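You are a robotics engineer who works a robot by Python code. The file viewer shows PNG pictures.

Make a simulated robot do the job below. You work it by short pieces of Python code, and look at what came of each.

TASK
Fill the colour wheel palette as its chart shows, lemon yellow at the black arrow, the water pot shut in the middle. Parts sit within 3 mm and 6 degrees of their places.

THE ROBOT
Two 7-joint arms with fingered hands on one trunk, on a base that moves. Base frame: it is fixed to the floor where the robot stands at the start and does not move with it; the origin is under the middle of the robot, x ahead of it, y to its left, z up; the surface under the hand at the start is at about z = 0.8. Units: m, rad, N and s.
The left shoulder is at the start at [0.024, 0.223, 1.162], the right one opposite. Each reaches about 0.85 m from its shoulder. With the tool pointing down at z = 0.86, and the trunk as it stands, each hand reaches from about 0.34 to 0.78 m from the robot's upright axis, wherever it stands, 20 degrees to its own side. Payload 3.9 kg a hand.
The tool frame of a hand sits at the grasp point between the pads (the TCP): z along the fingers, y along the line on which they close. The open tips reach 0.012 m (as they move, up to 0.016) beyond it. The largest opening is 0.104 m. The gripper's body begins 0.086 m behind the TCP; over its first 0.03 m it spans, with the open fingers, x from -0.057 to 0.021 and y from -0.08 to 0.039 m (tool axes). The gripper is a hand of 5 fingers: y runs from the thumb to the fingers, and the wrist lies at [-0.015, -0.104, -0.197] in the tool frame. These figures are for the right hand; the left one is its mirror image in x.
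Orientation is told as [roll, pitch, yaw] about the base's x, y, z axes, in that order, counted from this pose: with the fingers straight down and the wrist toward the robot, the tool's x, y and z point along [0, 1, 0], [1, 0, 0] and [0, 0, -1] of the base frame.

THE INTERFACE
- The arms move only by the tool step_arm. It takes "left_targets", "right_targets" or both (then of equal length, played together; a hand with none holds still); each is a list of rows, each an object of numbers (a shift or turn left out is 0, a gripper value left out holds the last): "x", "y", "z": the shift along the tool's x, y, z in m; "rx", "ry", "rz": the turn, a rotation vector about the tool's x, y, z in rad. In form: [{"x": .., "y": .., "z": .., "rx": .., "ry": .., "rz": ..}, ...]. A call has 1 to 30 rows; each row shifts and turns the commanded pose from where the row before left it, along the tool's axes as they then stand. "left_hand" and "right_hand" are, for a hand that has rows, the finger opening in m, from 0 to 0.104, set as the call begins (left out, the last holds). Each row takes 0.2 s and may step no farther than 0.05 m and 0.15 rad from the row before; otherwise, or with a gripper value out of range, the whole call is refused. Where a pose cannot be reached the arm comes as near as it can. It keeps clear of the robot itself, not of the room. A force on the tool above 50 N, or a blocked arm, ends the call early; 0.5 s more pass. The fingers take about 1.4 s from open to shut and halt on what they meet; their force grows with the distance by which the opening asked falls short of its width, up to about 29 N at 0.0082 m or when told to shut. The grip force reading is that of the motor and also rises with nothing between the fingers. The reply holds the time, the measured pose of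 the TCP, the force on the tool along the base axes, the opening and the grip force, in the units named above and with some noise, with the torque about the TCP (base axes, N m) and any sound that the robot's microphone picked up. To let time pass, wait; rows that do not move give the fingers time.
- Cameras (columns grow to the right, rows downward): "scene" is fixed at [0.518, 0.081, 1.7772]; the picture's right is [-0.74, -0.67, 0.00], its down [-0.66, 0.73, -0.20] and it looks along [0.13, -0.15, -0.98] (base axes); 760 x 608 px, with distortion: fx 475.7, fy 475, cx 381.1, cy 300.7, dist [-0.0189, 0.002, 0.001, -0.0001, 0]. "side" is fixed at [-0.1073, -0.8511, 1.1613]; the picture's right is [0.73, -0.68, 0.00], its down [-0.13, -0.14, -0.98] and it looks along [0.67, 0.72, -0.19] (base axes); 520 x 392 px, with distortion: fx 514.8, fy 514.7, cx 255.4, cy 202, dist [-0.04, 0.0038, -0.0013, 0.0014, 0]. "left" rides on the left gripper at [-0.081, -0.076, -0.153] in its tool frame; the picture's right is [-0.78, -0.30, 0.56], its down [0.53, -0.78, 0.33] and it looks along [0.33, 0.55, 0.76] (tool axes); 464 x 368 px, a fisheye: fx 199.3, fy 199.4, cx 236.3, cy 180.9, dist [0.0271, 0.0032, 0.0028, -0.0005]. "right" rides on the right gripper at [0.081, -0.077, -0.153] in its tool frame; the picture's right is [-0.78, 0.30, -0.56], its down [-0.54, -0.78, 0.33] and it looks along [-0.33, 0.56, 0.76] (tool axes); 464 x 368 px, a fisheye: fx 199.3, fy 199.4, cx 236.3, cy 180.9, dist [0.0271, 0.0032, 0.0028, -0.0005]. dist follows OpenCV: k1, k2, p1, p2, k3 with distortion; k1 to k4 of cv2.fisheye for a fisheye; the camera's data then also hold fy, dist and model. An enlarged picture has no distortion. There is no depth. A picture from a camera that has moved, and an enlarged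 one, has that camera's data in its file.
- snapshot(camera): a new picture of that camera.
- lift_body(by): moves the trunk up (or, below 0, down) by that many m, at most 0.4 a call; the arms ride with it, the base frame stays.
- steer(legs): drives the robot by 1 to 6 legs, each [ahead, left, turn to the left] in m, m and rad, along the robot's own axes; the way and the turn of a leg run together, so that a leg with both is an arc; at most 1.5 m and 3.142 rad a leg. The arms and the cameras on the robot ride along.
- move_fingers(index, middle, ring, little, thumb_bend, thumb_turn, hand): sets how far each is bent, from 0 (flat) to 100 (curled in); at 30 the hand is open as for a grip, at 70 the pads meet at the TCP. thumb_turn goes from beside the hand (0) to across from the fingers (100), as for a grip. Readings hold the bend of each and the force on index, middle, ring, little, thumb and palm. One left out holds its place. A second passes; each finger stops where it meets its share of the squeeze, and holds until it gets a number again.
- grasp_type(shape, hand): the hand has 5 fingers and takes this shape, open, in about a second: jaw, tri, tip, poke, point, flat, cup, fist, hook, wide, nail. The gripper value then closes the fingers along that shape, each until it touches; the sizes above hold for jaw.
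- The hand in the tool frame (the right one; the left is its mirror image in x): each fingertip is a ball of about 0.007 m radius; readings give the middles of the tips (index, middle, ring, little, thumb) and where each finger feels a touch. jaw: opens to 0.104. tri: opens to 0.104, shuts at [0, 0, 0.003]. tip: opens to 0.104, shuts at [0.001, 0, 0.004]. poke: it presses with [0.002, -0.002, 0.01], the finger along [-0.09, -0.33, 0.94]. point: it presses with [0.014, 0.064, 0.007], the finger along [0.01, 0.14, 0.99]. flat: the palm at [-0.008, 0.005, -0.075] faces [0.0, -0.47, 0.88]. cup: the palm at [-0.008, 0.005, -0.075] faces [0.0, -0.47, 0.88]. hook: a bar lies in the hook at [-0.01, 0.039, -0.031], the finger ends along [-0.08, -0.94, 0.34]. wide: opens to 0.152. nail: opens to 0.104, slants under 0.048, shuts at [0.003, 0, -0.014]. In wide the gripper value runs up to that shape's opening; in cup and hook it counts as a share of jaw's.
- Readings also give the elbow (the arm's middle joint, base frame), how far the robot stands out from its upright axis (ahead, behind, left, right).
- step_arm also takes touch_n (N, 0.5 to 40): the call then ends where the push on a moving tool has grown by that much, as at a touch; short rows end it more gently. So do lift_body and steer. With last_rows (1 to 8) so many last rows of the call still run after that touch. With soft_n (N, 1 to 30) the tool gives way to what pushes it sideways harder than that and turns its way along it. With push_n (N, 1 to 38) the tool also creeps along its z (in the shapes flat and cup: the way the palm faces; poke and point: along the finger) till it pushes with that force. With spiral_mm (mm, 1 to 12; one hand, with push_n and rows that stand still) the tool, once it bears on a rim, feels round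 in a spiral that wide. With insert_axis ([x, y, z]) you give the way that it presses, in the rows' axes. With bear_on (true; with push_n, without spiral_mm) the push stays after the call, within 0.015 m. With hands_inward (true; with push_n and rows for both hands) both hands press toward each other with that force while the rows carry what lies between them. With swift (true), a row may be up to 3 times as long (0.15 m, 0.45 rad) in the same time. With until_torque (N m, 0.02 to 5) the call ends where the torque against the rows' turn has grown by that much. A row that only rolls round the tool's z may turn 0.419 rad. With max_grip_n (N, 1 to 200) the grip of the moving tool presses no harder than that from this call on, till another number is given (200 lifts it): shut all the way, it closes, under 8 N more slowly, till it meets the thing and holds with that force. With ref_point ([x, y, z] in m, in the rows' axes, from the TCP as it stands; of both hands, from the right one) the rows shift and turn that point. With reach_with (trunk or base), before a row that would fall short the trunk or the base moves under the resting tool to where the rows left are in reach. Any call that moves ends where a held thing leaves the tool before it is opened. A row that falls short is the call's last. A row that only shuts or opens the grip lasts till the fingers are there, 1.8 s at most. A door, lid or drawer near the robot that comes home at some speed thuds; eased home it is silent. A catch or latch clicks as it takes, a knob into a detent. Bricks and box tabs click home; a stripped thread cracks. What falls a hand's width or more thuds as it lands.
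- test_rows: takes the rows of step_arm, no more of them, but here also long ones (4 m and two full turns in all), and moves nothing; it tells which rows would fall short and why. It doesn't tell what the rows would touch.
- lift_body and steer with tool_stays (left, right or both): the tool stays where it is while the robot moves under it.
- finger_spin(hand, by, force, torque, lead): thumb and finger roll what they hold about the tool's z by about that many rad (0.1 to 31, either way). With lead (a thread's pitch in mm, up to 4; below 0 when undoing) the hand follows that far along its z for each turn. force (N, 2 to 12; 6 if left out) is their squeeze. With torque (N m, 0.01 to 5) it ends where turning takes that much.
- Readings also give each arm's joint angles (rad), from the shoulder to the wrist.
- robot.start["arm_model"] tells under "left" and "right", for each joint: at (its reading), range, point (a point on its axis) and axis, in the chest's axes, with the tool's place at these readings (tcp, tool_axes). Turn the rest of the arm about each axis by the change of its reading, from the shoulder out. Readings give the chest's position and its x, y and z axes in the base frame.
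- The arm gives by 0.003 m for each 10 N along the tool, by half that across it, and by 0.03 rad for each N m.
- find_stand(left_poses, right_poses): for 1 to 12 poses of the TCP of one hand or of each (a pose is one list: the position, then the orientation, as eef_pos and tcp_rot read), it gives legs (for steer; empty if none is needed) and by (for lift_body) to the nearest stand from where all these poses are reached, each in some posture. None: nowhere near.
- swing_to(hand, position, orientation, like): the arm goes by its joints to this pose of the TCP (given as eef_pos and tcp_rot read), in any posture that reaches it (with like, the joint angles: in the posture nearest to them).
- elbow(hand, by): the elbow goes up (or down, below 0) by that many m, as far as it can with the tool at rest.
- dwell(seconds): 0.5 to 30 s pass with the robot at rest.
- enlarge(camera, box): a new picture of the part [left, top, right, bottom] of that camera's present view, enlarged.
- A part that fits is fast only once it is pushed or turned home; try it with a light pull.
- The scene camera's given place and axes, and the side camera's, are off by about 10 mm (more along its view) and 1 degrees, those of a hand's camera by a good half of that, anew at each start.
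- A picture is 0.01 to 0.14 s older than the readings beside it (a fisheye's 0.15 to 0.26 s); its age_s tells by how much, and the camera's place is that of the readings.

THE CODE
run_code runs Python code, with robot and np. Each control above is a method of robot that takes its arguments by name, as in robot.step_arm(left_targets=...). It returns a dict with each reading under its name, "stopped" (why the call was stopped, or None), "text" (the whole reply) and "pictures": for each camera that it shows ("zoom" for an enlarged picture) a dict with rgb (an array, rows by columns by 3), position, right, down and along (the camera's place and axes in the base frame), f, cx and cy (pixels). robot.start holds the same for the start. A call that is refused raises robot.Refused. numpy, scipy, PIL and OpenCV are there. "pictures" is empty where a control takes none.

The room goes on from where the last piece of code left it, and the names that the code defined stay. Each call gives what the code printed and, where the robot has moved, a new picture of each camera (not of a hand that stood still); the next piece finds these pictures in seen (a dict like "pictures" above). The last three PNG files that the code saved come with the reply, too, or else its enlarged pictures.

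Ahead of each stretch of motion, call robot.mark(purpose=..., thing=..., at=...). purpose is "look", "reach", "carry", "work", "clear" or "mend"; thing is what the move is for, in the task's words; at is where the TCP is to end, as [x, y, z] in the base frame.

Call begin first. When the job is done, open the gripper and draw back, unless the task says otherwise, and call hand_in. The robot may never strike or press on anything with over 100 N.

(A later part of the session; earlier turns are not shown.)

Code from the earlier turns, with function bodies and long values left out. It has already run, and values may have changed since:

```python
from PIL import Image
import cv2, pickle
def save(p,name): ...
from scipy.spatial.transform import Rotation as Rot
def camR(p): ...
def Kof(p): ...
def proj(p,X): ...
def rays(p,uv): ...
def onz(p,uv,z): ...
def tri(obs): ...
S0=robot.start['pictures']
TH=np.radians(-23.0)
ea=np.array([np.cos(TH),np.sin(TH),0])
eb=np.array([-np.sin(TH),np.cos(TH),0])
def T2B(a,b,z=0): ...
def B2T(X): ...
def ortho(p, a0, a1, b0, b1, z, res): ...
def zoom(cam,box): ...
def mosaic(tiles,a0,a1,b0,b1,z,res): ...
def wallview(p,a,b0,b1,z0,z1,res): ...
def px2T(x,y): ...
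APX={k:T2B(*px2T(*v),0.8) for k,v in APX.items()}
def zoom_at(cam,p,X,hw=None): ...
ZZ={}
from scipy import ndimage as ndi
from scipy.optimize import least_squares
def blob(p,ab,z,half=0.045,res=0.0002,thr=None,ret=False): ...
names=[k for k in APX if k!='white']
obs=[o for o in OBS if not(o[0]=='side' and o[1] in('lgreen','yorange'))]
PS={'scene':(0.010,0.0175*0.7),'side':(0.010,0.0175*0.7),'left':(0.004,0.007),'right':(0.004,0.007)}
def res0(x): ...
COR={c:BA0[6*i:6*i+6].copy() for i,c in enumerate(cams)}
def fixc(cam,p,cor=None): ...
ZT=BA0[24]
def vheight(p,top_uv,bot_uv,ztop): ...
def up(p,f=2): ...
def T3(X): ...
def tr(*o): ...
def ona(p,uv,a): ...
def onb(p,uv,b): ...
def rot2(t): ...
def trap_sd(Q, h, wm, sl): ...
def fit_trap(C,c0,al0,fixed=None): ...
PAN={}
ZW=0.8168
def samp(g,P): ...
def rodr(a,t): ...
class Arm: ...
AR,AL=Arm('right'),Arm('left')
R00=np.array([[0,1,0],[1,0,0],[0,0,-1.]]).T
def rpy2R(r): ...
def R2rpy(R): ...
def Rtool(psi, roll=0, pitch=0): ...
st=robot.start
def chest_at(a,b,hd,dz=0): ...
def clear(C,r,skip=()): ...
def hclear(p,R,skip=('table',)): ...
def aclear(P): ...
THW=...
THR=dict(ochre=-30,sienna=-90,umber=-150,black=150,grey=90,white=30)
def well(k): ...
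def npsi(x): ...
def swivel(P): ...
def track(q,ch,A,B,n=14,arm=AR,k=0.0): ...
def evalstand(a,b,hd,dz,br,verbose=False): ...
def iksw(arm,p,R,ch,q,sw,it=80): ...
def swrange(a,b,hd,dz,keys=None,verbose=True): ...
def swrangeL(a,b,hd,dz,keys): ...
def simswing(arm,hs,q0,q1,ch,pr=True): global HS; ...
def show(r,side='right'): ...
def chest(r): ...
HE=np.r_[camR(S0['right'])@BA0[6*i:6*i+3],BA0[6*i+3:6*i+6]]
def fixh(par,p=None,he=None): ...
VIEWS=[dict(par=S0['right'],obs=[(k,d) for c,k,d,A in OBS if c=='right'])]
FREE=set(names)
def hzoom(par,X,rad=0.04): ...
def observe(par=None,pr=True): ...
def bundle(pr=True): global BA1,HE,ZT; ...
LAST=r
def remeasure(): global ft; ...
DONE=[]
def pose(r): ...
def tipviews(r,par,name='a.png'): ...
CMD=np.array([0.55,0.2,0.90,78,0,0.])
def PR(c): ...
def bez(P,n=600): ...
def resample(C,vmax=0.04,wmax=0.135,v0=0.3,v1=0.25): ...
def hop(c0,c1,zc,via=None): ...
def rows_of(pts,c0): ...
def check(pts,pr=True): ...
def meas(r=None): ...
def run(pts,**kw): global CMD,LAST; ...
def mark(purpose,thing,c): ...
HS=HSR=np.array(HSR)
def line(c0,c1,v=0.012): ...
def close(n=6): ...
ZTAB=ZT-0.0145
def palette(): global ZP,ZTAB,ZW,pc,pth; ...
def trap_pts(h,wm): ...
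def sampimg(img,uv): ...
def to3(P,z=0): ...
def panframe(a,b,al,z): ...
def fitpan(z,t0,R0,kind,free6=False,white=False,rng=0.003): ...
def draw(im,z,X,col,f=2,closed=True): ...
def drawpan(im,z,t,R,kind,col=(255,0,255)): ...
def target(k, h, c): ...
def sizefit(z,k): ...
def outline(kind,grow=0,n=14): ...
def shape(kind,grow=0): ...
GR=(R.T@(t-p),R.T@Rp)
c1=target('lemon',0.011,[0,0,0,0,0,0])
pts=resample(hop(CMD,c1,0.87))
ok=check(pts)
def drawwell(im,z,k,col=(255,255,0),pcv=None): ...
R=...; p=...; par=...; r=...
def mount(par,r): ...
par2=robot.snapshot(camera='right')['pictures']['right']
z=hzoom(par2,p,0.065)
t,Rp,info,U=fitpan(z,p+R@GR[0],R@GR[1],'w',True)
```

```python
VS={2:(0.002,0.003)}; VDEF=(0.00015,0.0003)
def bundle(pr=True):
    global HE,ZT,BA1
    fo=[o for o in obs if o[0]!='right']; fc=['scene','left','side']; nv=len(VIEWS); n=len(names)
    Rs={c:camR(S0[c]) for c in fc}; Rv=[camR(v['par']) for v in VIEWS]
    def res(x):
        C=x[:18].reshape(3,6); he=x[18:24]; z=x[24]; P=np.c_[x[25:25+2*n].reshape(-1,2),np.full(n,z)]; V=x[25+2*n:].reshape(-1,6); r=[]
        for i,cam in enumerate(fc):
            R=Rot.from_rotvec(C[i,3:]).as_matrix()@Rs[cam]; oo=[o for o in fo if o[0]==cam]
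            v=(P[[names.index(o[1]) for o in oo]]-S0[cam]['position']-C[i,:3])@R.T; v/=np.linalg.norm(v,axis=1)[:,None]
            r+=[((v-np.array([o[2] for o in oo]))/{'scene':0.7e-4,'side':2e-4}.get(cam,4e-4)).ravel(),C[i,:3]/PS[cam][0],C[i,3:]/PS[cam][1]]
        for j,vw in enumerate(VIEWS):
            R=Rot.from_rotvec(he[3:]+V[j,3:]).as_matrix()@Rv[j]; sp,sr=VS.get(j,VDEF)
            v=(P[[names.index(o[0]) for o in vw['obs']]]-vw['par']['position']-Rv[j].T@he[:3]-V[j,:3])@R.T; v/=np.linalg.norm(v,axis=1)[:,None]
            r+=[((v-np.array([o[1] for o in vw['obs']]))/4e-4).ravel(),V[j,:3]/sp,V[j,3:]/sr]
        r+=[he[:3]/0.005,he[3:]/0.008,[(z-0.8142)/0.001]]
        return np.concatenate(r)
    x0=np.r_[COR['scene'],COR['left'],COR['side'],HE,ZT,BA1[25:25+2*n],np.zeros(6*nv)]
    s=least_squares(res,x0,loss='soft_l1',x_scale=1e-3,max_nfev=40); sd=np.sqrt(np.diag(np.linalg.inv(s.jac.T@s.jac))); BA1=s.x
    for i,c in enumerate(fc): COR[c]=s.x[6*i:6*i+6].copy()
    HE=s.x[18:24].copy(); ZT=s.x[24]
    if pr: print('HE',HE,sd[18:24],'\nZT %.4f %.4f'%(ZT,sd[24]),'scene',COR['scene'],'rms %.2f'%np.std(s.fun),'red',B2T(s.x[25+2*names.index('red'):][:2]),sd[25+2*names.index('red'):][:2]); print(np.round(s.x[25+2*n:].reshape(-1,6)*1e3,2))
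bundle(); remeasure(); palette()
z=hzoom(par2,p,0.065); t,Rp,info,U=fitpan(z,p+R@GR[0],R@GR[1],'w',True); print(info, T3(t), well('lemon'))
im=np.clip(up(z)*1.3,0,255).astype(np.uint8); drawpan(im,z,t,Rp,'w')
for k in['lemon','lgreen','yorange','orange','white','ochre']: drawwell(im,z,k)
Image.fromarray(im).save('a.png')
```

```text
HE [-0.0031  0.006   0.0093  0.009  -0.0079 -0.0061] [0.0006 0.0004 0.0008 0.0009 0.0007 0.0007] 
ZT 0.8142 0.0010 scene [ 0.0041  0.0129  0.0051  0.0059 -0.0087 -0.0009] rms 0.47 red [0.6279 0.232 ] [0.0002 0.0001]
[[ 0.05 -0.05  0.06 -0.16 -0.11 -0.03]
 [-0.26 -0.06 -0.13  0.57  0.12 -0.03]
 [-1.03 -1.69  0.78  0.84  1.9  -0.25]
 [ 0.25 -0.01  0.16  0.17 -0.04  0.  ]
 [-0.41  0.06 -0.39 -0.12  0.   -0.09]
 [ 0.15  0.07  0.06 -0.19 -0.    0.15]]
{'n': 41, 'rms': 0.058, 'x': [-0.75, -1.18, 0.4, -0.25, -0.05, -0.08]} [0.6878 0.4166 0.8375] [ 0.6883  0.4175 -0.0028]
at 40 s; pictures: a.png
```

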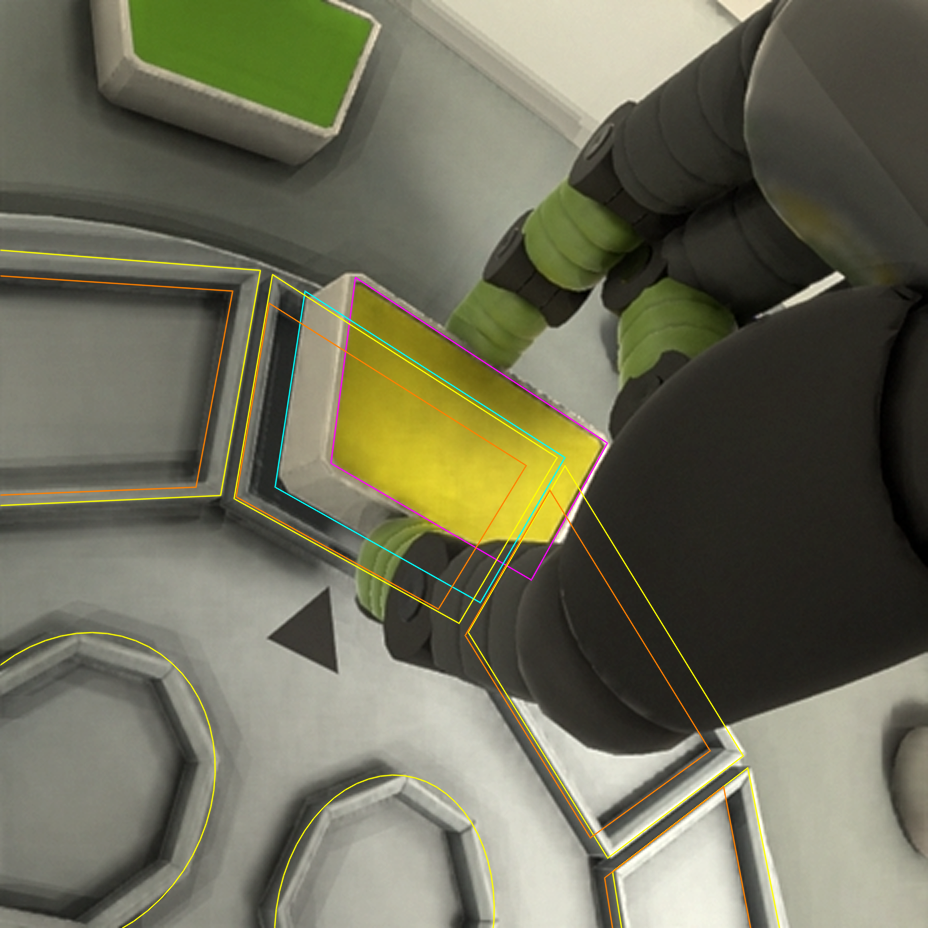

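```python
MOUNTS=[mount(S0['right'],st),mount(par2,r)]
def look(add=True):
    par=robot.snapshot(camera='right')['pictures']['right']
    if add: MOUNTS.append(mount(par,LAST))
    return par
def toolof(par):
    mt=np.mean([m[0] for m in MOUNTS],0); u,_,vt=np.linalg.svd(np.mean([m[1] for m in MOUNTS],0)); R=camR(par).T@(u@vt); return par['position']-R@mt,R
def cof(p,R):
    Rz=Rot.from_euler('z',TH+np.radians(CMD[3])).as_matrix()@R00; e=Rot.from_matrix(Rz.T@R).as_euler('ZYX',degrees=True); return np.r_[T3(p),CMD[3]-e[0],-e[1],-e[2]]
def held(par,kind,white=False,free6=True):
    p,R=toolof(par); z=hzoom(par,p+R@GR[0],0.05)
    t,Rp,info,U=fitpan(z,p+R@GR[0],R@GR[1],kind,free6,white); return t,Rp,info,z
def correction(k,t,Rp,h,level=True):
    # commanded pose that takes the held pan from (t,Rp) to h above its well's floor
    w=well(k); p,R=PR(CMD); dR=np.eye(3)
    if k in THW:
        xa=B2T(Rp[:,0]); dR=Rot.from_euler('z',(w[2]-np.arctan2(xa[1],xa[0])+np.pi)%(2*np.pi)-np.pi).as_matrix()
    tilt=np.degrees(np.arccos(min(1,Rp[2,2])))
    if level and tilt>1.5: dR=dR@Rot.from_rotvec(np.cross(Rp[:,2],[0,0,1.])).as_matrix()
    c=cof(T2B(w[0],w[1],ZP+0.0145+h)+dR@(p-t),dR@R); print('tilt %.1f corr mm'%tilt,np.round((c-CMD)[:3]*1e3,1),'deg',np.round((c-CMD)[3:],2)); return c
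def down(c1,v=0.005):
    m=c1.copy(); m[2]=CMD[2]-0.25*(CMD[2]-c1[2])
    return resample(bez([CMD,m,m,c1],200),vmax=v,wmax=0.03,v0=0.7,v1=0.4)
def seat_report(k,name='a.png'):
    kind='w' if k in THW else 'r'; par=look(); t,Rp,info,z=held(par,kind,k=='white'); w=well(k); xa=B2T(Rp[:,0])
    print('pan vs well mm',np.round((T3(t)-[w[0],w[1],ZP+0.0145])*1e3,1),'yaw %.1f'%((np.degrees(np.arctan2(xa[1],xa[0])-w[2])+180)%360-180),'tilt %.1f'%np.degrees(np.arccos(min(1,Rp[2,2]))),info)
    im=np.clip(up(z,1.5)*1.4,0,255).astype(np.uint8); Image.fromarray(im).save(name); return t,Rp,par
p,R=toolof(par2); GR=(R.T@(t-p),R.T@Rp)
c1=correction('lemon',t,Rp,0.0006)
mark('carry','lemon yellow pan',c1); r=run(down(c1),touch_n=2.5)
seat_report('lemon'); Image.fromarray(up(zoom('side',[215,205,301,270]))).save('b.png')
```

```text
tilt 0.1 corr mm [  0.4   0.9 -11.1] deg [-0.17 -0.   -0.  ]
t 41.7 None err mm [ 0.6  1.8 -0.7] deg [0.02 0.11 0.17] F [0.5, 0.4, 0.4] w 0.0273 ff [6.2, 0.0, 0.1, 0.1, 6.1, 0.0] sw 26 ["right joints allow a turn about the tool's z of: [1.047, -2.094]"]
pan vs well mm [ 2.1  1.4 -0.4] yaw 0.1 tilt 0.3 {'n': 42, 'rms': 0.03, 'x': [0.29, -0.58, -0.05, -0.05, -0.05, 0.33]}
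at 42 s; pictures: scene, right, side, a.png, b.png
```

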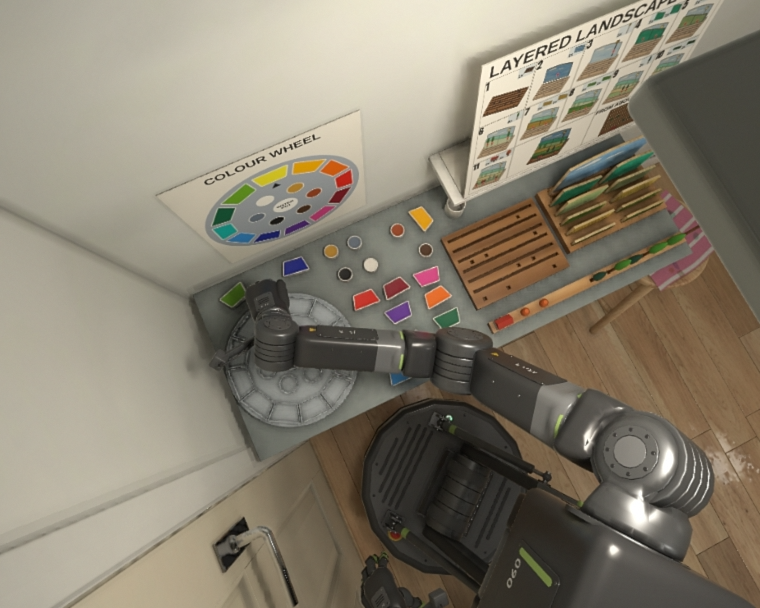

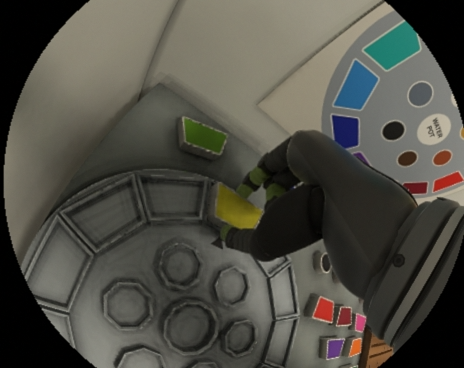

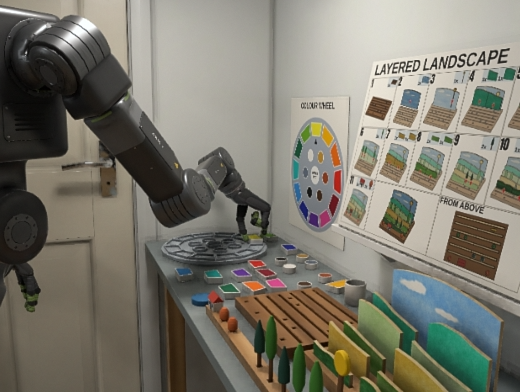

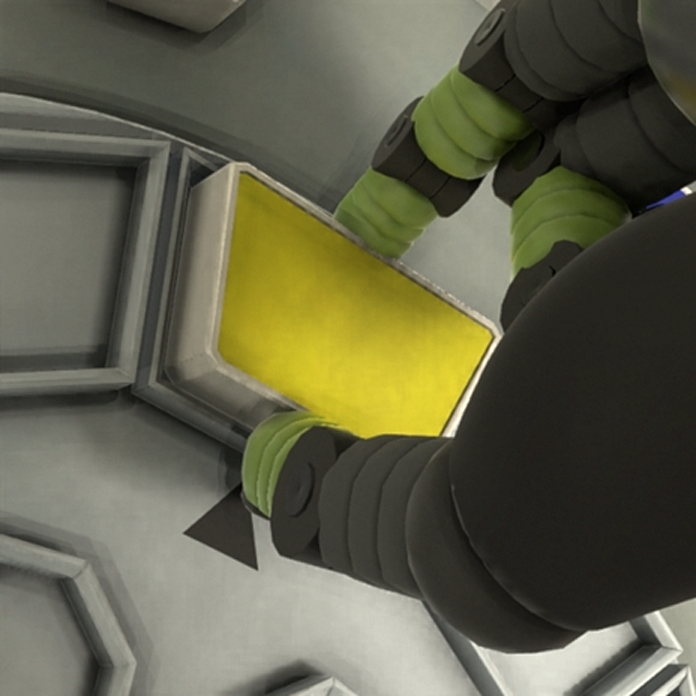

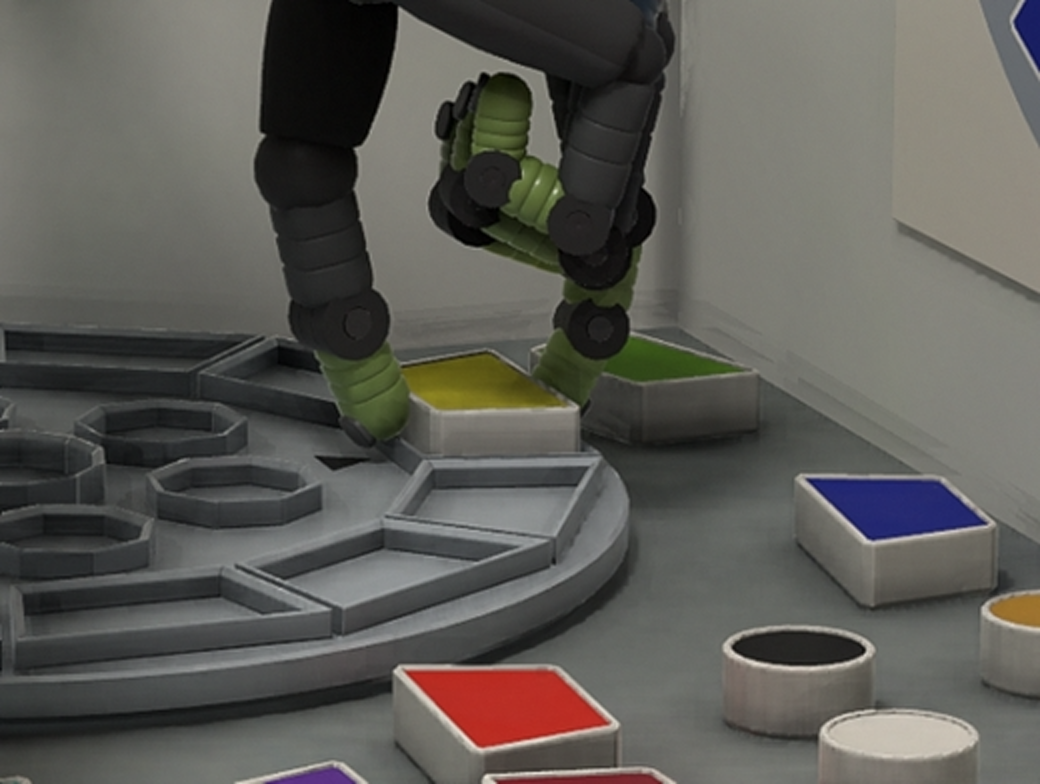

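```python
def pal_edges():
    P=[];N=[];K=[]
    def poly(V,w,k,n):
        V=V@rot2(w[2]).T+w[:2]; c=V.mean(0)
        for i in range(len(V)):
            A,B=V[i],V[(i+1)%len(V)]; d=(B-A)/np.linalg.norm(B-A); nn=np.array([d[1],-d[0]]); nn*=np.sign(nn@(A-c))
            for t in np.linspace(0.2,0.8,n): P.append(A+(B-A)*t); N.append(nn); K.append(k)
    for k in THW: poly(trap_pts(WD[0],WD[1]),well(k),k,8)
    a=np.arange(8)*np.pi/4
    for k in THR: poly(WD[2]/np.cos(np.pi/8)*np.c_[np.cos(a),np.sin(a)],well(k),k,3)
    P=np.array(P);N=np.array(N)
    return P[:,:1]*ea+P[:,1:]*eb+[0,0,ZW],N[:,:1]*ea+N[:,1:]*eb,np.array(K)
WD=[0.0188,0.0277,0.0181]
def occluded(X,campos,p,R,extra=()):
    C=np.vstack([HS[:-2,:3]@R.T+p]+[np.atleast_2d(e[0]) for e in extra]); rad=np.r_[HS[:-2,3]+0.002,[e[1] for e in extra]]
    d=X-campos; L=np.linalg.norm(d,axis=1); d/=L[:,None]; v=C-campos; t=d@v.T
    dist=np.sqrt(np.maximum((v**2).sum(1)[None]-t**2,0)); return ((dist<rad[None])&(t>0.02)).any(1)
def behind_pans(X,campos,pans):
    hid=np.zeros(len(X),bool)
    for t,Rp,kind,hh in pans:
        for dz in np.linspace(0,hh,6):
            zz=t[2]-dz
            if zz<ZW: continue
            s=(zz-X[:,2])/(campos[2]-X[:,2]); Q=((X+(campos-X)*s[:,None])-t)@Rp
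            hid|=(trap_sd(Q[:,:2],0.016,0.0247,np.radians(15)) if kind=='w' else np.linalg.norm(Q[:,:2],axis=1)-(0.015 if kind=='r' else 0.023))<0.0012
    return hid
def placed(): 
    out=[]
    for k in DONE:
        w=well(k); t,Rp=panframe(*w,ZP+(0.0145 if k in APX else 0.045)); out.append((t,Rp,'w' if k in THW else 'r' if k in THR else 'p',0.0145 if k in APX else 0.045))
    return out
def palfit(par,pans=(),box=(70,130,330,367),dbg=None):
    """rigid motion (dR,dt) such that the true palette is seen at dR@(X-c)+c+dt in this picture's reported frame"""
    z=fixh(par,zoom('right',box)); img=cv2.GaussianBlur(z['rgb'].astype(np.float32),(0,0),0.6); X,N,K=pal_edges(); p,R=toolof(par)
    uv=proj(z,X); ok=(uv>6).all(1)&(uv<457).all(1)&(np.linalg.norm(X-p,axis=1)<0.16)
    ok&=~occluded(X,z['position'],p,R)&~behind_pans(X,z['position'],list(pans)+placed()); X,N,K=X[ok],N[ok],K[ok]
    c=np.r_[p[:2],ZW]; x=np.zeros(6); sig=np.array([3e-3,3e-3,1e-3,2e-3,2e-3,0.02])
    def mv(x,X): return (X-c)@Rot.from_rotvec(x[3:]).as_matrix().T+c+x[:3]
    def prof(Xm,s):
        Q=Xm[:,None]+N[:,None]*s[None,:,None]; uv=proj(z,Q.reshape(-1,3)).reshape(len(Xm),len(s),2); I=sampimg(img,uv)
        L=np.log(I.mean(-1)+8); g=-ndi.gaussian_filter1d(L,3,axis=1,order=1)*20; g[(I.max(-1)-I.min(-1))>0.22*I.max(-1)]=0; return g,uv
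    s=np.arange(-0.006,0.006,0.00005); g,_=prof(X,s); g=np.clip(ndi.gaussian_filter1d(g,3,axis=1),-0.1,0.3); best=(-9,)
    for dx in np.arange(-0.0035,0.0036,0.00025):
        for dy in np.arange(-0.0035,0.0036,0.00025):
            j=np.round((N[:,0]*dx+N[:,1]*dy+0.006)/0.00005).astype(int); best=max(best,(g[np.arange(len(j)),j].mean(),dx,dy))
    x[:2]=best[1:]
    for rg in(0.0008,0.0005):
        s=np.arange(-rg-0.0005,rg+0.0005,0.00005); g,uv=prof(mv(x,X),s); g[:,:10]=-9; g[:,-10:]=-9; j=g.argmax(1); ii=np.arange(len(j)); ok=(g[ii,j]>0.08)&(j>10)&(j<len(s)-11)
        D=rays(z,uv[ii,j][ok])
        def res(x):
            Xm=mv(x,X[ok]); H=z['position']+D*((Xm[:,2]-z['position'][2])/D[:,2])[:,None]; return np.r_[((H-Xm)*N[ok]).sum(1)/2e-4,x/sig]
        so=least_squares(res,x,loss='cauchy',x_scale=sig); x=so.x
    e=so.fun[:-6]*0.2
    if dbg:
        im=np.clip(up(z)*1.4,0,255).astype(np.uint8)
        for u,ee in zip(uv[ii,j][ok],e): cv2.circle(im,tuple(np.round((u+.5)*2-.5).astype(int)),2,(0,255,0) if abs(ee)<0.3 else (255,0,0),-1)
        Image.fromarray(im).save(dbg)
    print('palette seen off by mm',np.round(T3(x[:3])*1e3,2),'deg',np.round(np.degrees(x[3:]),2),'n',(abs(e)<0.3).sum(),'/',len(X),'mean res wedge %.2f round %.2f'%tuple(np.median(np.r_[e[np.isin(K[ok],list(S))],0]) for S in(THW,THR)))
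    dR=Rot.from_rotvec(x[3:]).as_matrix(); return lambda t,Rp:(dR.T@(t-c-x[:3])+c,dR.T@Rp)
par=look(False); t,Rp,info,z=held(par,'w')
f=palfit(par,[(t,Rp,'w',0.0145)],dbg='a.png'); t2,Rp2=f(t,Rp); w=well('lemon'); print(np.round((T3(t2)-[w[0],w[1],ZP+0.0145])*1e3,1))
```

```text
Traceback (most recent call last):
  File "code42", line 62, in <module>
    f=palfit(par,[(t,Rp,'w',0.0145)],dbg='a.png'); t2,Rp2=f(t,Rp); w=well('lemon'); print(np.round((T3(t2)-[w[0],w[1],ZP+0.0145])*1e3,1))
  File "code42", line 43, in palfit
    s=np.arange(-0.006,0.006,0.00005); g,_=prof(X,s); g=np.clip(ndi.gaussian_filter1d(g,3,axis=1),-0.1,0.3); best=(-9,)
                                           ~~~~^^^^^
  File "code42", line 41, in prof
    Q=Xm[:,None]+N[:,None]*s[None,:,None]; uv=proj(z,Q.reshape(-1,3)).reshape(len(Xm),len(s),2); I=sampimg(img,uv)
                                                                                                   ~~~~~~~^^^^^^^^
  File "code36", line 20, in sampimg
    return cv2.remap(img,u[...,0],u[...,1],cv2.INTER_LINEAR,borderMode=cv2.BORDER_CONSTANT).reshape(sh+img.shape[2:])
           ~~~~~~~~~^^^^^^^^^^^^^^^^^^^^^^^^^^^^^^^^^^^^^^^^^^^^^^^^^^^^^^^^^^^^^^^^^^^^^^^
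cv2.error: OpenCV(4.12.0) /io/opencv/modules/imgproc/src/imgwarp.cpp:1713: error: (-215:Assertion failed) dst.cols < SHRT_MAX && dst.rows < SHRT_MAX && src.cols < SHRT_MAX && src.rows < SHRT_MAX in function 'remap'
at 42 s; pictures: 219_zoom.png, 220_zoom.png
```

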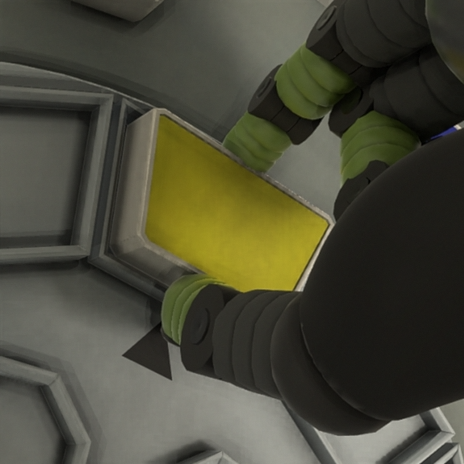

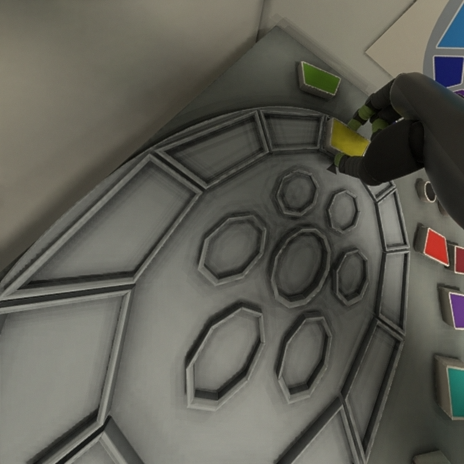

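```python
def sampimg(img,uv):
    u=(uv if uv.ndim==3 else uv[None]).astype(np.float32)
    o=cv2.remap(img,np.ascontiguousarray(u[...,0]),np.ascontiguousarray(u[...,1]),cv2.INTER_LINEAR,borderMode=cv2.BORDER_CONSTANT); return o if uv.ndim==3 else o[0]
PBOX=(150,140,310,300)
f=palfit(par,[(t,Rp,'w',0.0145)],box=PBOX,dbg='a.png'); t2,Rp2=f(t,Rp); w=well('lemon'); print(np.round((T3(t2)-[w[0],w[1],ZP+0.0145])*1e3,1))
k='lgreen'; print(fitpan(hzoom(par,T2B(*PAN[k][:2],ZT),0.04),*panframe(*PAN[k],ZT),'w')[2])
```

```text
palette seen off by mm [ 2.02  2.05 -1.55] deg [ 0.11 -0.01  0.14] n 96 / 116 mean res wedge 0.06 round -0.18
[ 0.1 -0.6  1.1]
{'n': 28, 'rms': 0.031, 'x': [1.44, 2.54, -0.0, 0.0, 0.0, -0.19]}
at 42 s; pictures: a.png
```

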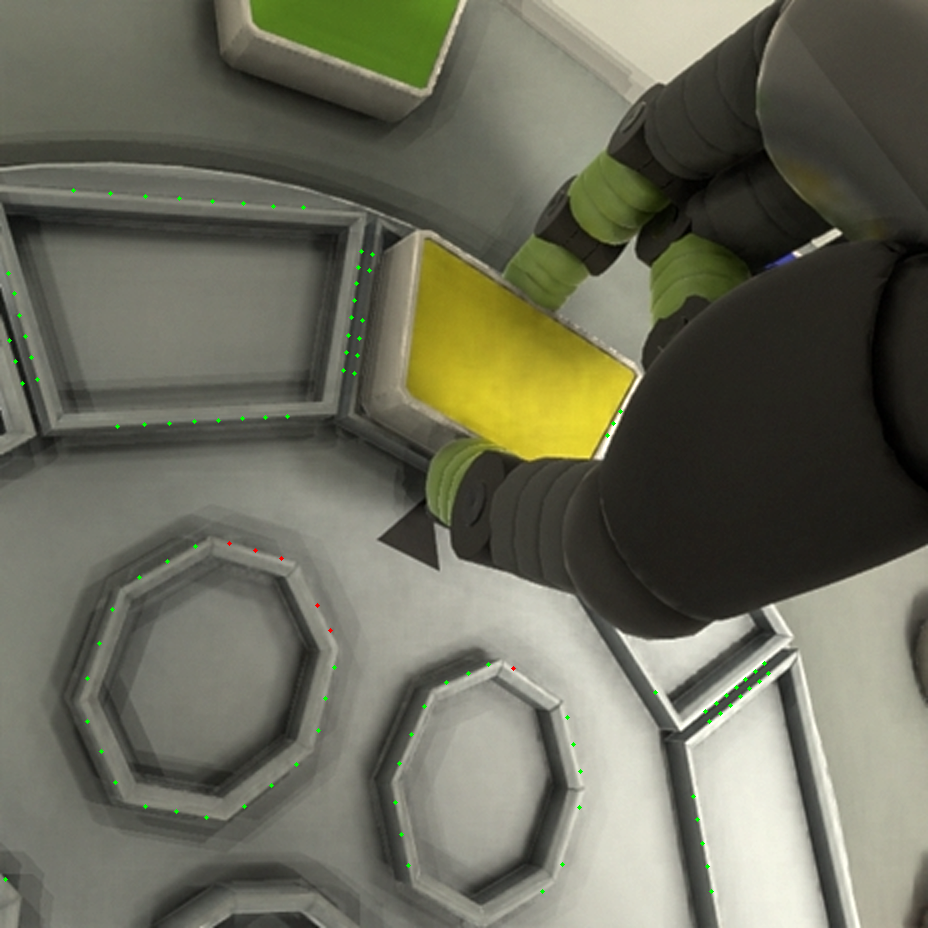

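```python
zc=hzoom(par,T2B(0.804,0.45,0.85),0.04); Image.fromarray(up(zc,1.5)).save('a.png')
zs=fixc('side',zoom('side',[250,190,336,255])); Image.fromarray(up(zs,1.5)).save('b.png')
for k in PAN: print(k,PAN[k][:2],round(np.degrees(PAN[k][2]),1),end='; ')
print()
def sim(seq,q=None,pr=True):
    q=np.array(LAST['right_joint angles']) if q is None else q; ch=chest(LAST); c0=CMD.copy()
    for n,c in seq:
        pts=resample(hop(c0,c,0.87)); hc=(9,);ac=(9,);mm=(9,);em=0
        for cc in pts:
            p,R=PR(cc); q,e=AR.ik(p,R,ch,q); em=max(em,e); hc=min(hc,hclear(p,R)); P=AR.fk(q,ch)[2]; ac=min(ac,aclear(P)); m=np.minimum(q-AR.lo,AR.hi-q); mm=min(mm,(m.min(),m.argmin()+1))
        if pr: print('%14s'%n,'%4.0f'%c[3],'n',len(pts),'hand %.3f %s%d arm %.3f %s jm %.2f j%d err %.4f'%(hc+ac[:2]+mm+(em,)),'sw %.0f'%swivel(P),np.round(q,2))
        c0=np.array(c,float)
    return q
def pk(k,off,roll=0,pitch=0,psi=None): return (k+' pick',np.r_[PAN[k][:2],0.815,npsi(np.degrees(PAN[k][2])+off) if psi is None else psi,roll,pitch])
def pt(k,off,roll=0,pitch=0,psi=None): return (k+' put',np.r_[well(k)[:2],0.827,npsi(np.degrees(well(k)[2])+off) if psi is None else psi,roll,pitch])
seq=[]
for k,off,roll,pitch in [('lgreen',0,0,4),('dblue',-90,30,0),('pink',90,10,0),('red',180,0,0),('dred',180,0,0),('dgreen',0,5,0),('orange',180,10,0),('turq',0,0,3),('lblue',0,10,3),('purple',180,-5,0)]:
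    seq+=[pk(k,off,roll,pitch),pt(k,off,roll,pitch)]
sim(seq);
```

```text
lgreen [0.7493 0.4742] 18.3; dblue [0.7558 0.3364] 172.5; ochre [0.7528 0.2536] 0.0; grey [0.7498 0.2003] 0.0; sienna [0.7358 0.1059] 0.0; yorange [0.7394 0.0459] 102.4; black [0.6942 0.247 ] 0.0; white [0.6902 0.1898] 0.0; umber [0.6703 0.0705] 0.0; red [0.6287 0.2319] 176.5; dred [0.6248 0.1643] 184.5; pink [0.6158 0.0927] -5.2; purple [0.5716 0.1795] 1.9; orange [0.5709 0.0945] 185.0; turq [0.512  0.1914] -3.5; dgreen [0.5171 0.0944] 0.2; lblue [0.4583 0.2292] 178.7; lemon [0.4612 0.1472] 178.6; 
   lgreen pick   18 n 7 hand 0.011 back11 arm 0.107 house jm 0.53 j2 err 0.0000 sw 30 [ 0.82  0.13 -0.55  0.82 -0.01 -0.98  0.8 ]
    lgreen put   30 n 7 hand 0.011 back11 arm 0.099 house jm 0.54 j2 err 0.0000 sw 31 [ 0.63  0.22 -0.59  1.26  0.06 -1.12  0.68]
    dblue pick   83 n 12 hand 0.019 back11 arm 0.096 back jm 0.62 j2 err 0.0000 sw 62 [ 0.6   0.69 -0.76  1.34  0.67 -0.68 -0.46]
     dblue put   60 n 12 hand 0.019 back11 arm 0.047 handle jm 0.49 j6 err 0.0001 sw 29 [ 0.45  0.12 -0.96  1.65 -0.3  -1.47  0.39]
     pink pick   85 n 14 hand 0.011 board4 arm 0.041 house jm 0.33 j4 err 0.0001 sw 117 [-0.22  1.49 -0.51  1.82  1.78 -0.27 -0.96]
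      pink put  -60 n 23 hand 0.018 board4 arm 0.042 house jm 0.02 j2 err 0.0611 sw -21 [ 0.36 -0.38 -0.07  1.39 -1.06 -1.99  1.56]
      red pick   -3 n 12 hand 0.056 frame27 arm 0.079 frame jm 0.02 j2 err 0.0625 sw 1 [ 0.06  0.03  0.1   1.89 -0.35 -1.42  0.59]
       red put   90 n 16 hand 0.127 back2 arm 0.043 house jm 0.43 j2 err 0.0000 sw 29 [ 0.2   0.42 -0.1   1.72  0.88 -1.37 -0.72]
     dred pick    4 n 15 hand 0.084 board12 arm 0.043 house jm 0.40 j4 err 0.0000 sw 12 [-0.09  0.14  0.24  2.01 -0.09 -1.35  0.4 ]
      dred put   60 n 11 hand 0.090 board12 arm 0.069 house jm 0.35 j4 err 0.0000 sw 18 [ 0.    0.25 -0.14  2.01  0.35 -1.32 -0.12]
   dgreen pick    0 n 12 hand 0.038 board12 arm 0.069 house jm 0.09 j4 err 0.0000 sw 15 [-0.47  0.05  0.25  2.32 -0.21 -1.32  0.47]
    dgreen put   60 n 15 hand 0.026 left2 arm 0.073 house jm 0.12 j4 err 0.0000 sw 10 [ 0.61  0.   -0.3   1.18  0.16 -1.11 -0.13]
   orange pick    5 n 15 hand 0.027 left2 arm 0.062 house jm 0.25 j4 err 0.0000 sw 21 [-0.33  0.19  0.23  2.19 -0.17 -1.38  0.41]
    orange put  120 n 19 hand 0.048 board3 arm 0.055 trees jm 0.24 j4 err 0.0000 sw 42 [ 0.46  0.57 -0.35  1.4   1.23 -1.34 -1.33]
     turq pick   -4 n 20 hand 0.083 back27 arm 0.060 trees jm 0.18 j4 err 0.0000 sw 3 [-0.34  0.06 -0.07  2.24 -0.47 -1.4   0.79]
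      turq put   90 n 16 hand 0.012 left2 arm 0.047 house jm 0.20 j4 err 0.0000 sw 24 [ 0.66  0.13 -0.46  1.15  0.76 -1.11 -0.6 ]
    lblue pick  179 n 16 hand 0.012 left2 arm 0.065 house jm 0.24 j6 err 0.0000 sw 55 [ 0.26  0.72 -0.49  1.75  1.46 -1.74 -1.95]
     lblue put  120 n 12 hand 0.026 left11 arm 0.063 house jm 0.24 j6 err 0.0000 sw 28 [ 0.6   0.18 -0.54  1.29  0.94 -1.22 -1.08]
   purple pick  182 n 13 hand 0.027 left11 arm 0.078 back jm 0.02 j6 err 0.0001 sw 60 [ 0.56  0.74 -0.65  1.36  1.38 -1.95 -2.1 ]
    purple put   -0 n 27 hand 0.017 handle28 arm 0.050 house jm 0.03 j6 err 0.0000 sw -2 [ 0.12 -0.1  -0.53  1.81 -0.59 -1.61  1.09]
at 42 s; pictures: a.png, b.png
```

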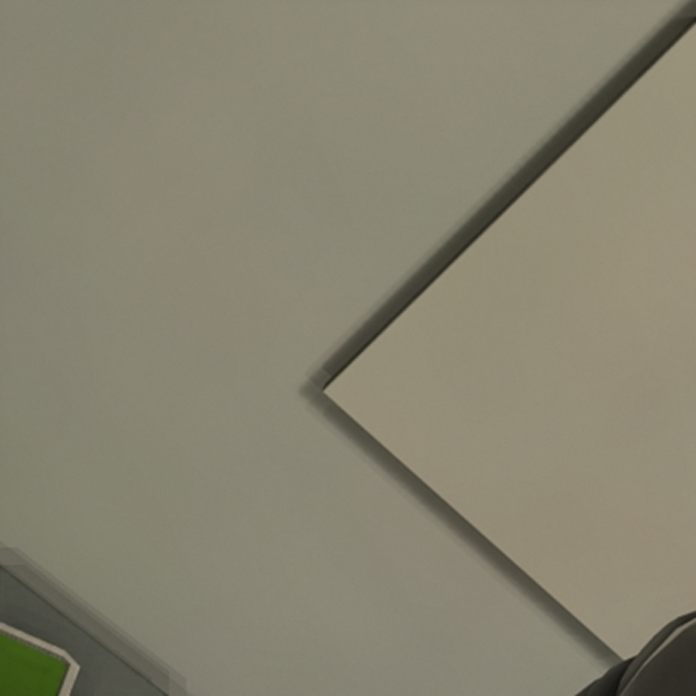

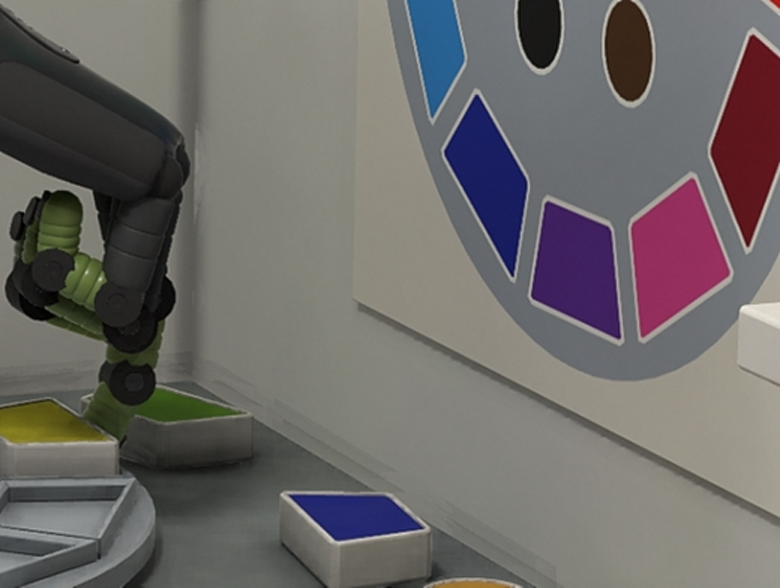

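```python
X,e=tri([(zc,(323/1.5,390/1.5)),(zs,(353/1.5,300/1.5))]); print('chart corner',T3(X),e)
def fetch(k,c1,opening=0.044,zc=0.865,release=None,minclear=0.005,via=None,touch=None):
    c1=np.array(c1,float); pts=resample(hop(CMD,c1,zc,via)); ok=check(pts)
    if not(ok[2] and ok[0]>minclear and ok[1]>0.01): print('NOT RUN'); return None
    if release:
        mark('clear',TITLE[release[0]],CMD); r=run([CMD],right_hand=release[1])
        if release[0] not in DONE: DONE.append(release[0])
    mark('reach',TITLE[k],c1); return run(pts,right_hand=opening)
def grip(k,n=6,name='a.png'):
    global GR
    r=close(n); FREE.discard(k); kind='w' if k in THW else 'r'
    print('touch',r['right_touch'][0],r['right_touch'][4],'meanF',r.get('right_mean force'))
    par=look(); p,R=toolof(par); t0,R0=panframe(*PAN[k],ZT); z=hzoom(par,t0,0.05)
    t,Rp,info,U=fitpan(z,t0,R0,kind,True,k=='white',rng=0.004); GR=(R.T@(t-p),R.T@Rp); print('in hand mm',np.round(GR[0]*1e3,1),info)
    im=np.clip(up(z)*1.3,0,255).astype(np.uint8); drawpan(im,z,t,Rp,kind); Image.fromarray(cv2.resize(im,None,fx=0.75,fy=0.75,interpolation=cv2.INTER_AREA)).save(name); return r
TITLE=dict(lemon='lemon yellow pan',yorange='golden yellow pan',orange='orange pan',red='red pan',dred='dark red pan',pink='pink pan',purple='violet pan',dblue='dark blue pan',lblue='light blue pan',turq='turquoise pan',dgreen='dark green pan',lgreen='light green pan',
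 ochre='ochre round pan',sienna='red-brown round pan',umber='dark brown round pan',black='black round pan',grey='grey round pan',white='white round pan',pot='water pot',lid='lid of the water pot')
GZ=0.015
c1=np.r_[PAN['lgreen'][:2]-[0.001,0.0003],ZTAB+GZ,np.degrees(PAN['lgreen'][2])-1,0,4]
if T3(X)[0]>0.801:
    r=fetch('lgreen',c1,0.042,release=('lemon',0.042))
    if r and not r['stopped'] and np.linalg.norm(r['right_ft_force'])<2: grip('lgreen')
```

```text
chart corner [0.804  0.4498 0.8483] [np.float64(0.0003864740162063172), np.float64(0.0003864740162061483)]
n 7 hand 0.012 back9 arm 0.107 house jm 0.53 j2 err 0.0001 sw 30 [ 0.82  0.13 -0.55  0.82 -0.03 -0.99  0.83] ['every row is in reach']
t 43.2 None err mm [ 0.6  1.5 -0.7] deg [0.02 0.11 0.06] F [-0.2, -0.3, 0.0] w 0.0409 ff [0.0, 0.1, 0.1, 0.1, 0.0, 0.1] sw 26 ["right joints allow a turn about the tool's z of: [1.047, -2.094]"]
t 45.1 None err mm [-0.2  0.5  0.1] deg [-0.06 -0.11 -0.16] F [0.5, -0.3, -0.5] w 0.0408 ff [0.0, 0.1, 0.1, 0.0, 0.1, 0.1] sw 29 ["right joints allow a turn about the tool's z of: [0.524, -1.047]"]
t 46.5 None err mm [-0.4  0.4 -0.1] deg [-0.06 -0.11 -0.16] F [-0.5, -0.2, 0.4] w 0.028 ff [5.8, 0.1, 0.0, 0.0, 5.8, 0.1] sw 29 ["right joints allow a turn about the tool's z of: [0.524, -1.047]"]
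touch [0.0007, 0.0154, 0.0043] [0.0004, -0.0153, 0.0029] meanF [-0.07, -0.26, 0.19]
in hand mm [ 1.  -0.3  0.3] {'n': 49, 'rms': 0.061, 'x': [-0.6, 0.42, -0.32, -0.33, -0.25, -1.24]}
at 46 s; pictures: scene, right, side, a.png
```

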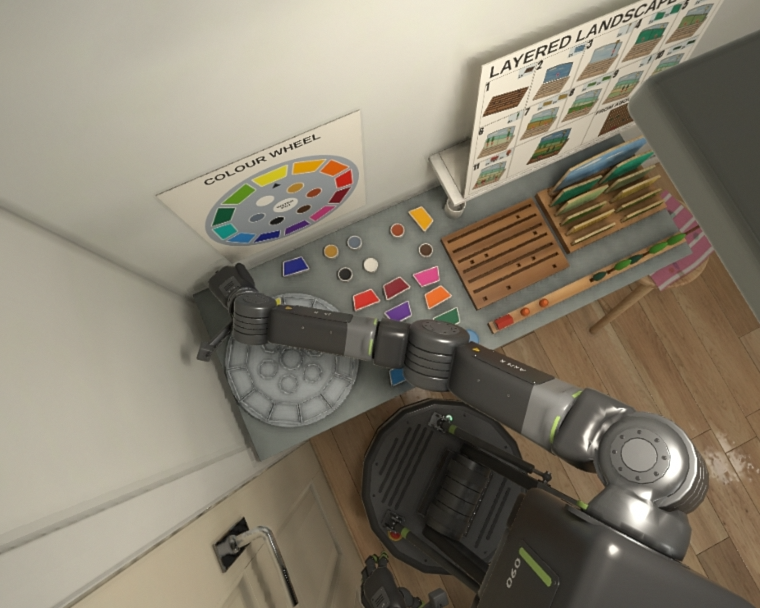

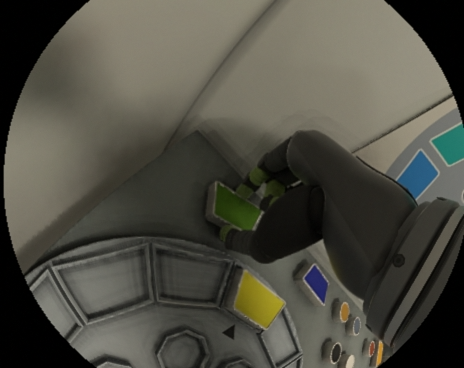

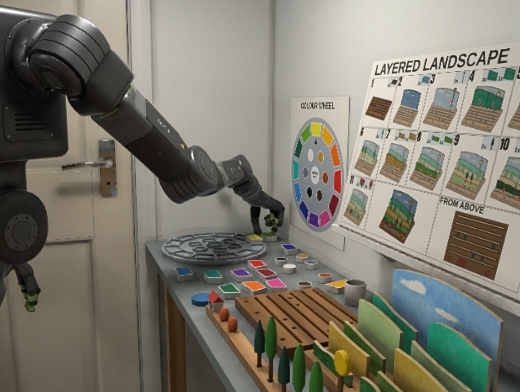

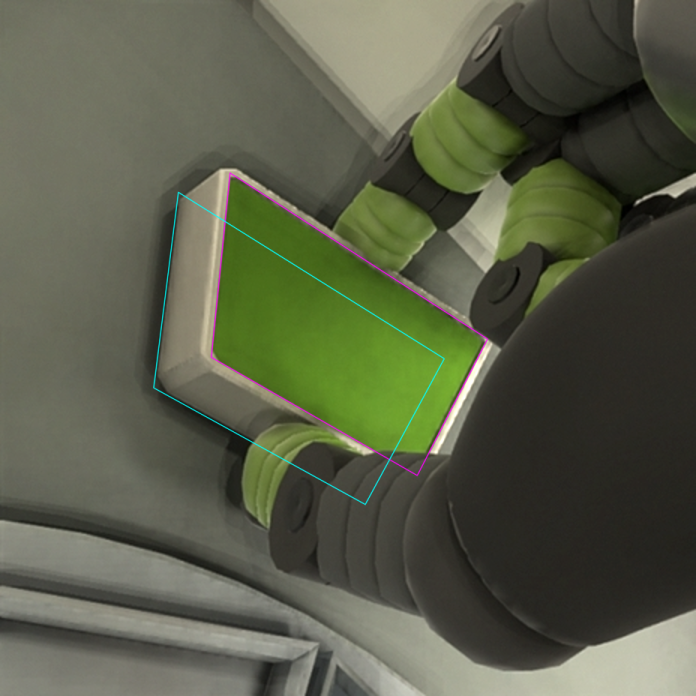

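```python
def carry(k,psi,zc=0.868,h=0.011,via=None,minclear=0.005):
    c1=target(k,h,[0,0,0,psi,CMD[4],CMD[5]]); pts=resample(hop(CMD,c1,zc,via)); ok=check(pts)
    if not(ok[2] and ok[0]>minclear and ok[1]>0.01): print('NOT RUN'); return None
    mark('carry',TITLE[k],c1); return run(pts)
def rel(k,dbg='a.png'):
    global GR
    kind='w' if k in THW else 'r'; par=look(); t,Rp,info,z=held(par,kind,k=='white'); p,R=toolof(par); GR=(R.T@(t-p),R.T@Rp)
    t,Rp=palfit(par,[(t,Rp,kind,0.0145)],box=PBOX,dbg=dbg)(t,Rp); w=well(k); xa=B2T(Rp[:,0]); d=(T3(t)-[w[0],w[1],ZP+0.0145])*1e3
    print('pan vs well mm',np.round(d,1),'yaw %.1f'%((np.degrees(np.arctan2(xa[1],xa[0])-w[2])+180)%360-180),'tilt %.1f'%np.degrees(np.arccos(min(1,Rp[2,2]))),info)
    return t,Rp,d,info
def correction(k,t,Rp,h,level=True):
    w=well(k); p,R=PR(CMD); dR=np.eye(3); tn=p+R@GR[0]
    if k in THW:
        xa=B2T(Rp[:,0]); dR=Rot.from_euler('z',(w[2]-np.arctan2(xa[1],xa[0])+np.pi)%(2*np.pi)-np.pi).as_matrix()
    tilt=np.degrees(np.arccos(min(1,Rp[2,2])))
    if level and tilt>1.5 and k in THW: dR=dR@Rot.from_rotvec(np.cross(Rp[:,2],[0,0,1.])).as_matrix()
    c=cof(tn+T2B(w[0],w[1],ZP+0.0145+h)-t+dR@(p-tn),dR@R); print('corr mm',np.round((c-CMD)[:3]*1e3,1),'deg',np.round((c-CMD)[3:],2)); return c
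def seat(k,h=0.0008):
    t,Rp,d,info=rel(k)
    if info['n']<22 or np.abs(d[:2]).max()>4.5 or abs(d[2]-11)>3.5: print('CHECK FIRST'); return
    c1=correction(k,t,Rp,h); mark('carry',TITLE[k],c1); r=run(down(c1),touch_n=2.5); return rel(k)
r=carry('lgreen',30)
if r and not r['stopped']: seat('lgreen')
```

```text
n 6 hand 0.012 back9 arm 0.099 house jm 0.53 j2 err 0.0001 sw 30 [ 0.63  0.22 -0.56  1.28  0.07 -1.15  0.66] ['every row is in reach']
t 48.1 None err mm [-0.2  0.6 -0.2] deg [ 0.1  -0.11 -0.1 ] F [-0.7, -0.2, -1.1] w 0.0277 ff [5.8, 0.0, 0.1, 0.1, 5.7, 0.0] sw 32 ["right joints allow a turn about the tool's z of: [1.396, -1.571]"]
palette seen off by mm [ 0.08  1.9  -1.33] deg [-0.02 -0.    0.01] n 49 / 94 mean res wedge 0.02 round -0.01
pan vs well mm [-0.4 -1.5 12. ] yaw 0.6 tilt 0.7 {'n': 47, 'rms': 0.056, 'x': [0.24, -0.08, -0.13, -0.25, 0.01, 0.44]}
corr mm [  0.4   1.5 -11.2] deg [-0.58 -0.   -0.  ]
t 49.2 None err mm [ 1.2 -0.7  1.9] deg [ 0.23 -0.29  0.13] F [-0.1, -0.6, 1.4] w 0.0278 ff [6.3, 0.0, 0.0, 0.0, 6.3, 0.0] sw 31 ["right joints allow a turn about the tool's z of: [1.222, -1.571]"]
palette seen off by mm [ 0.81  0.96 -0.24] deg [ 0.12 -0.01  0.1 ] n 70 / 93 mean res wedge -0.00 round -0.14
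pan vs well mm [-0.1 -0.1  1.8] yaw 0.2 tilt 3.3 {'n': 48, 'rms': 0.037, 'x': [-0.07, -0.31, 0.17, 4.0, 0.24, 0.32]}
at 49 s; pictures: scene, right, side, a.png
```

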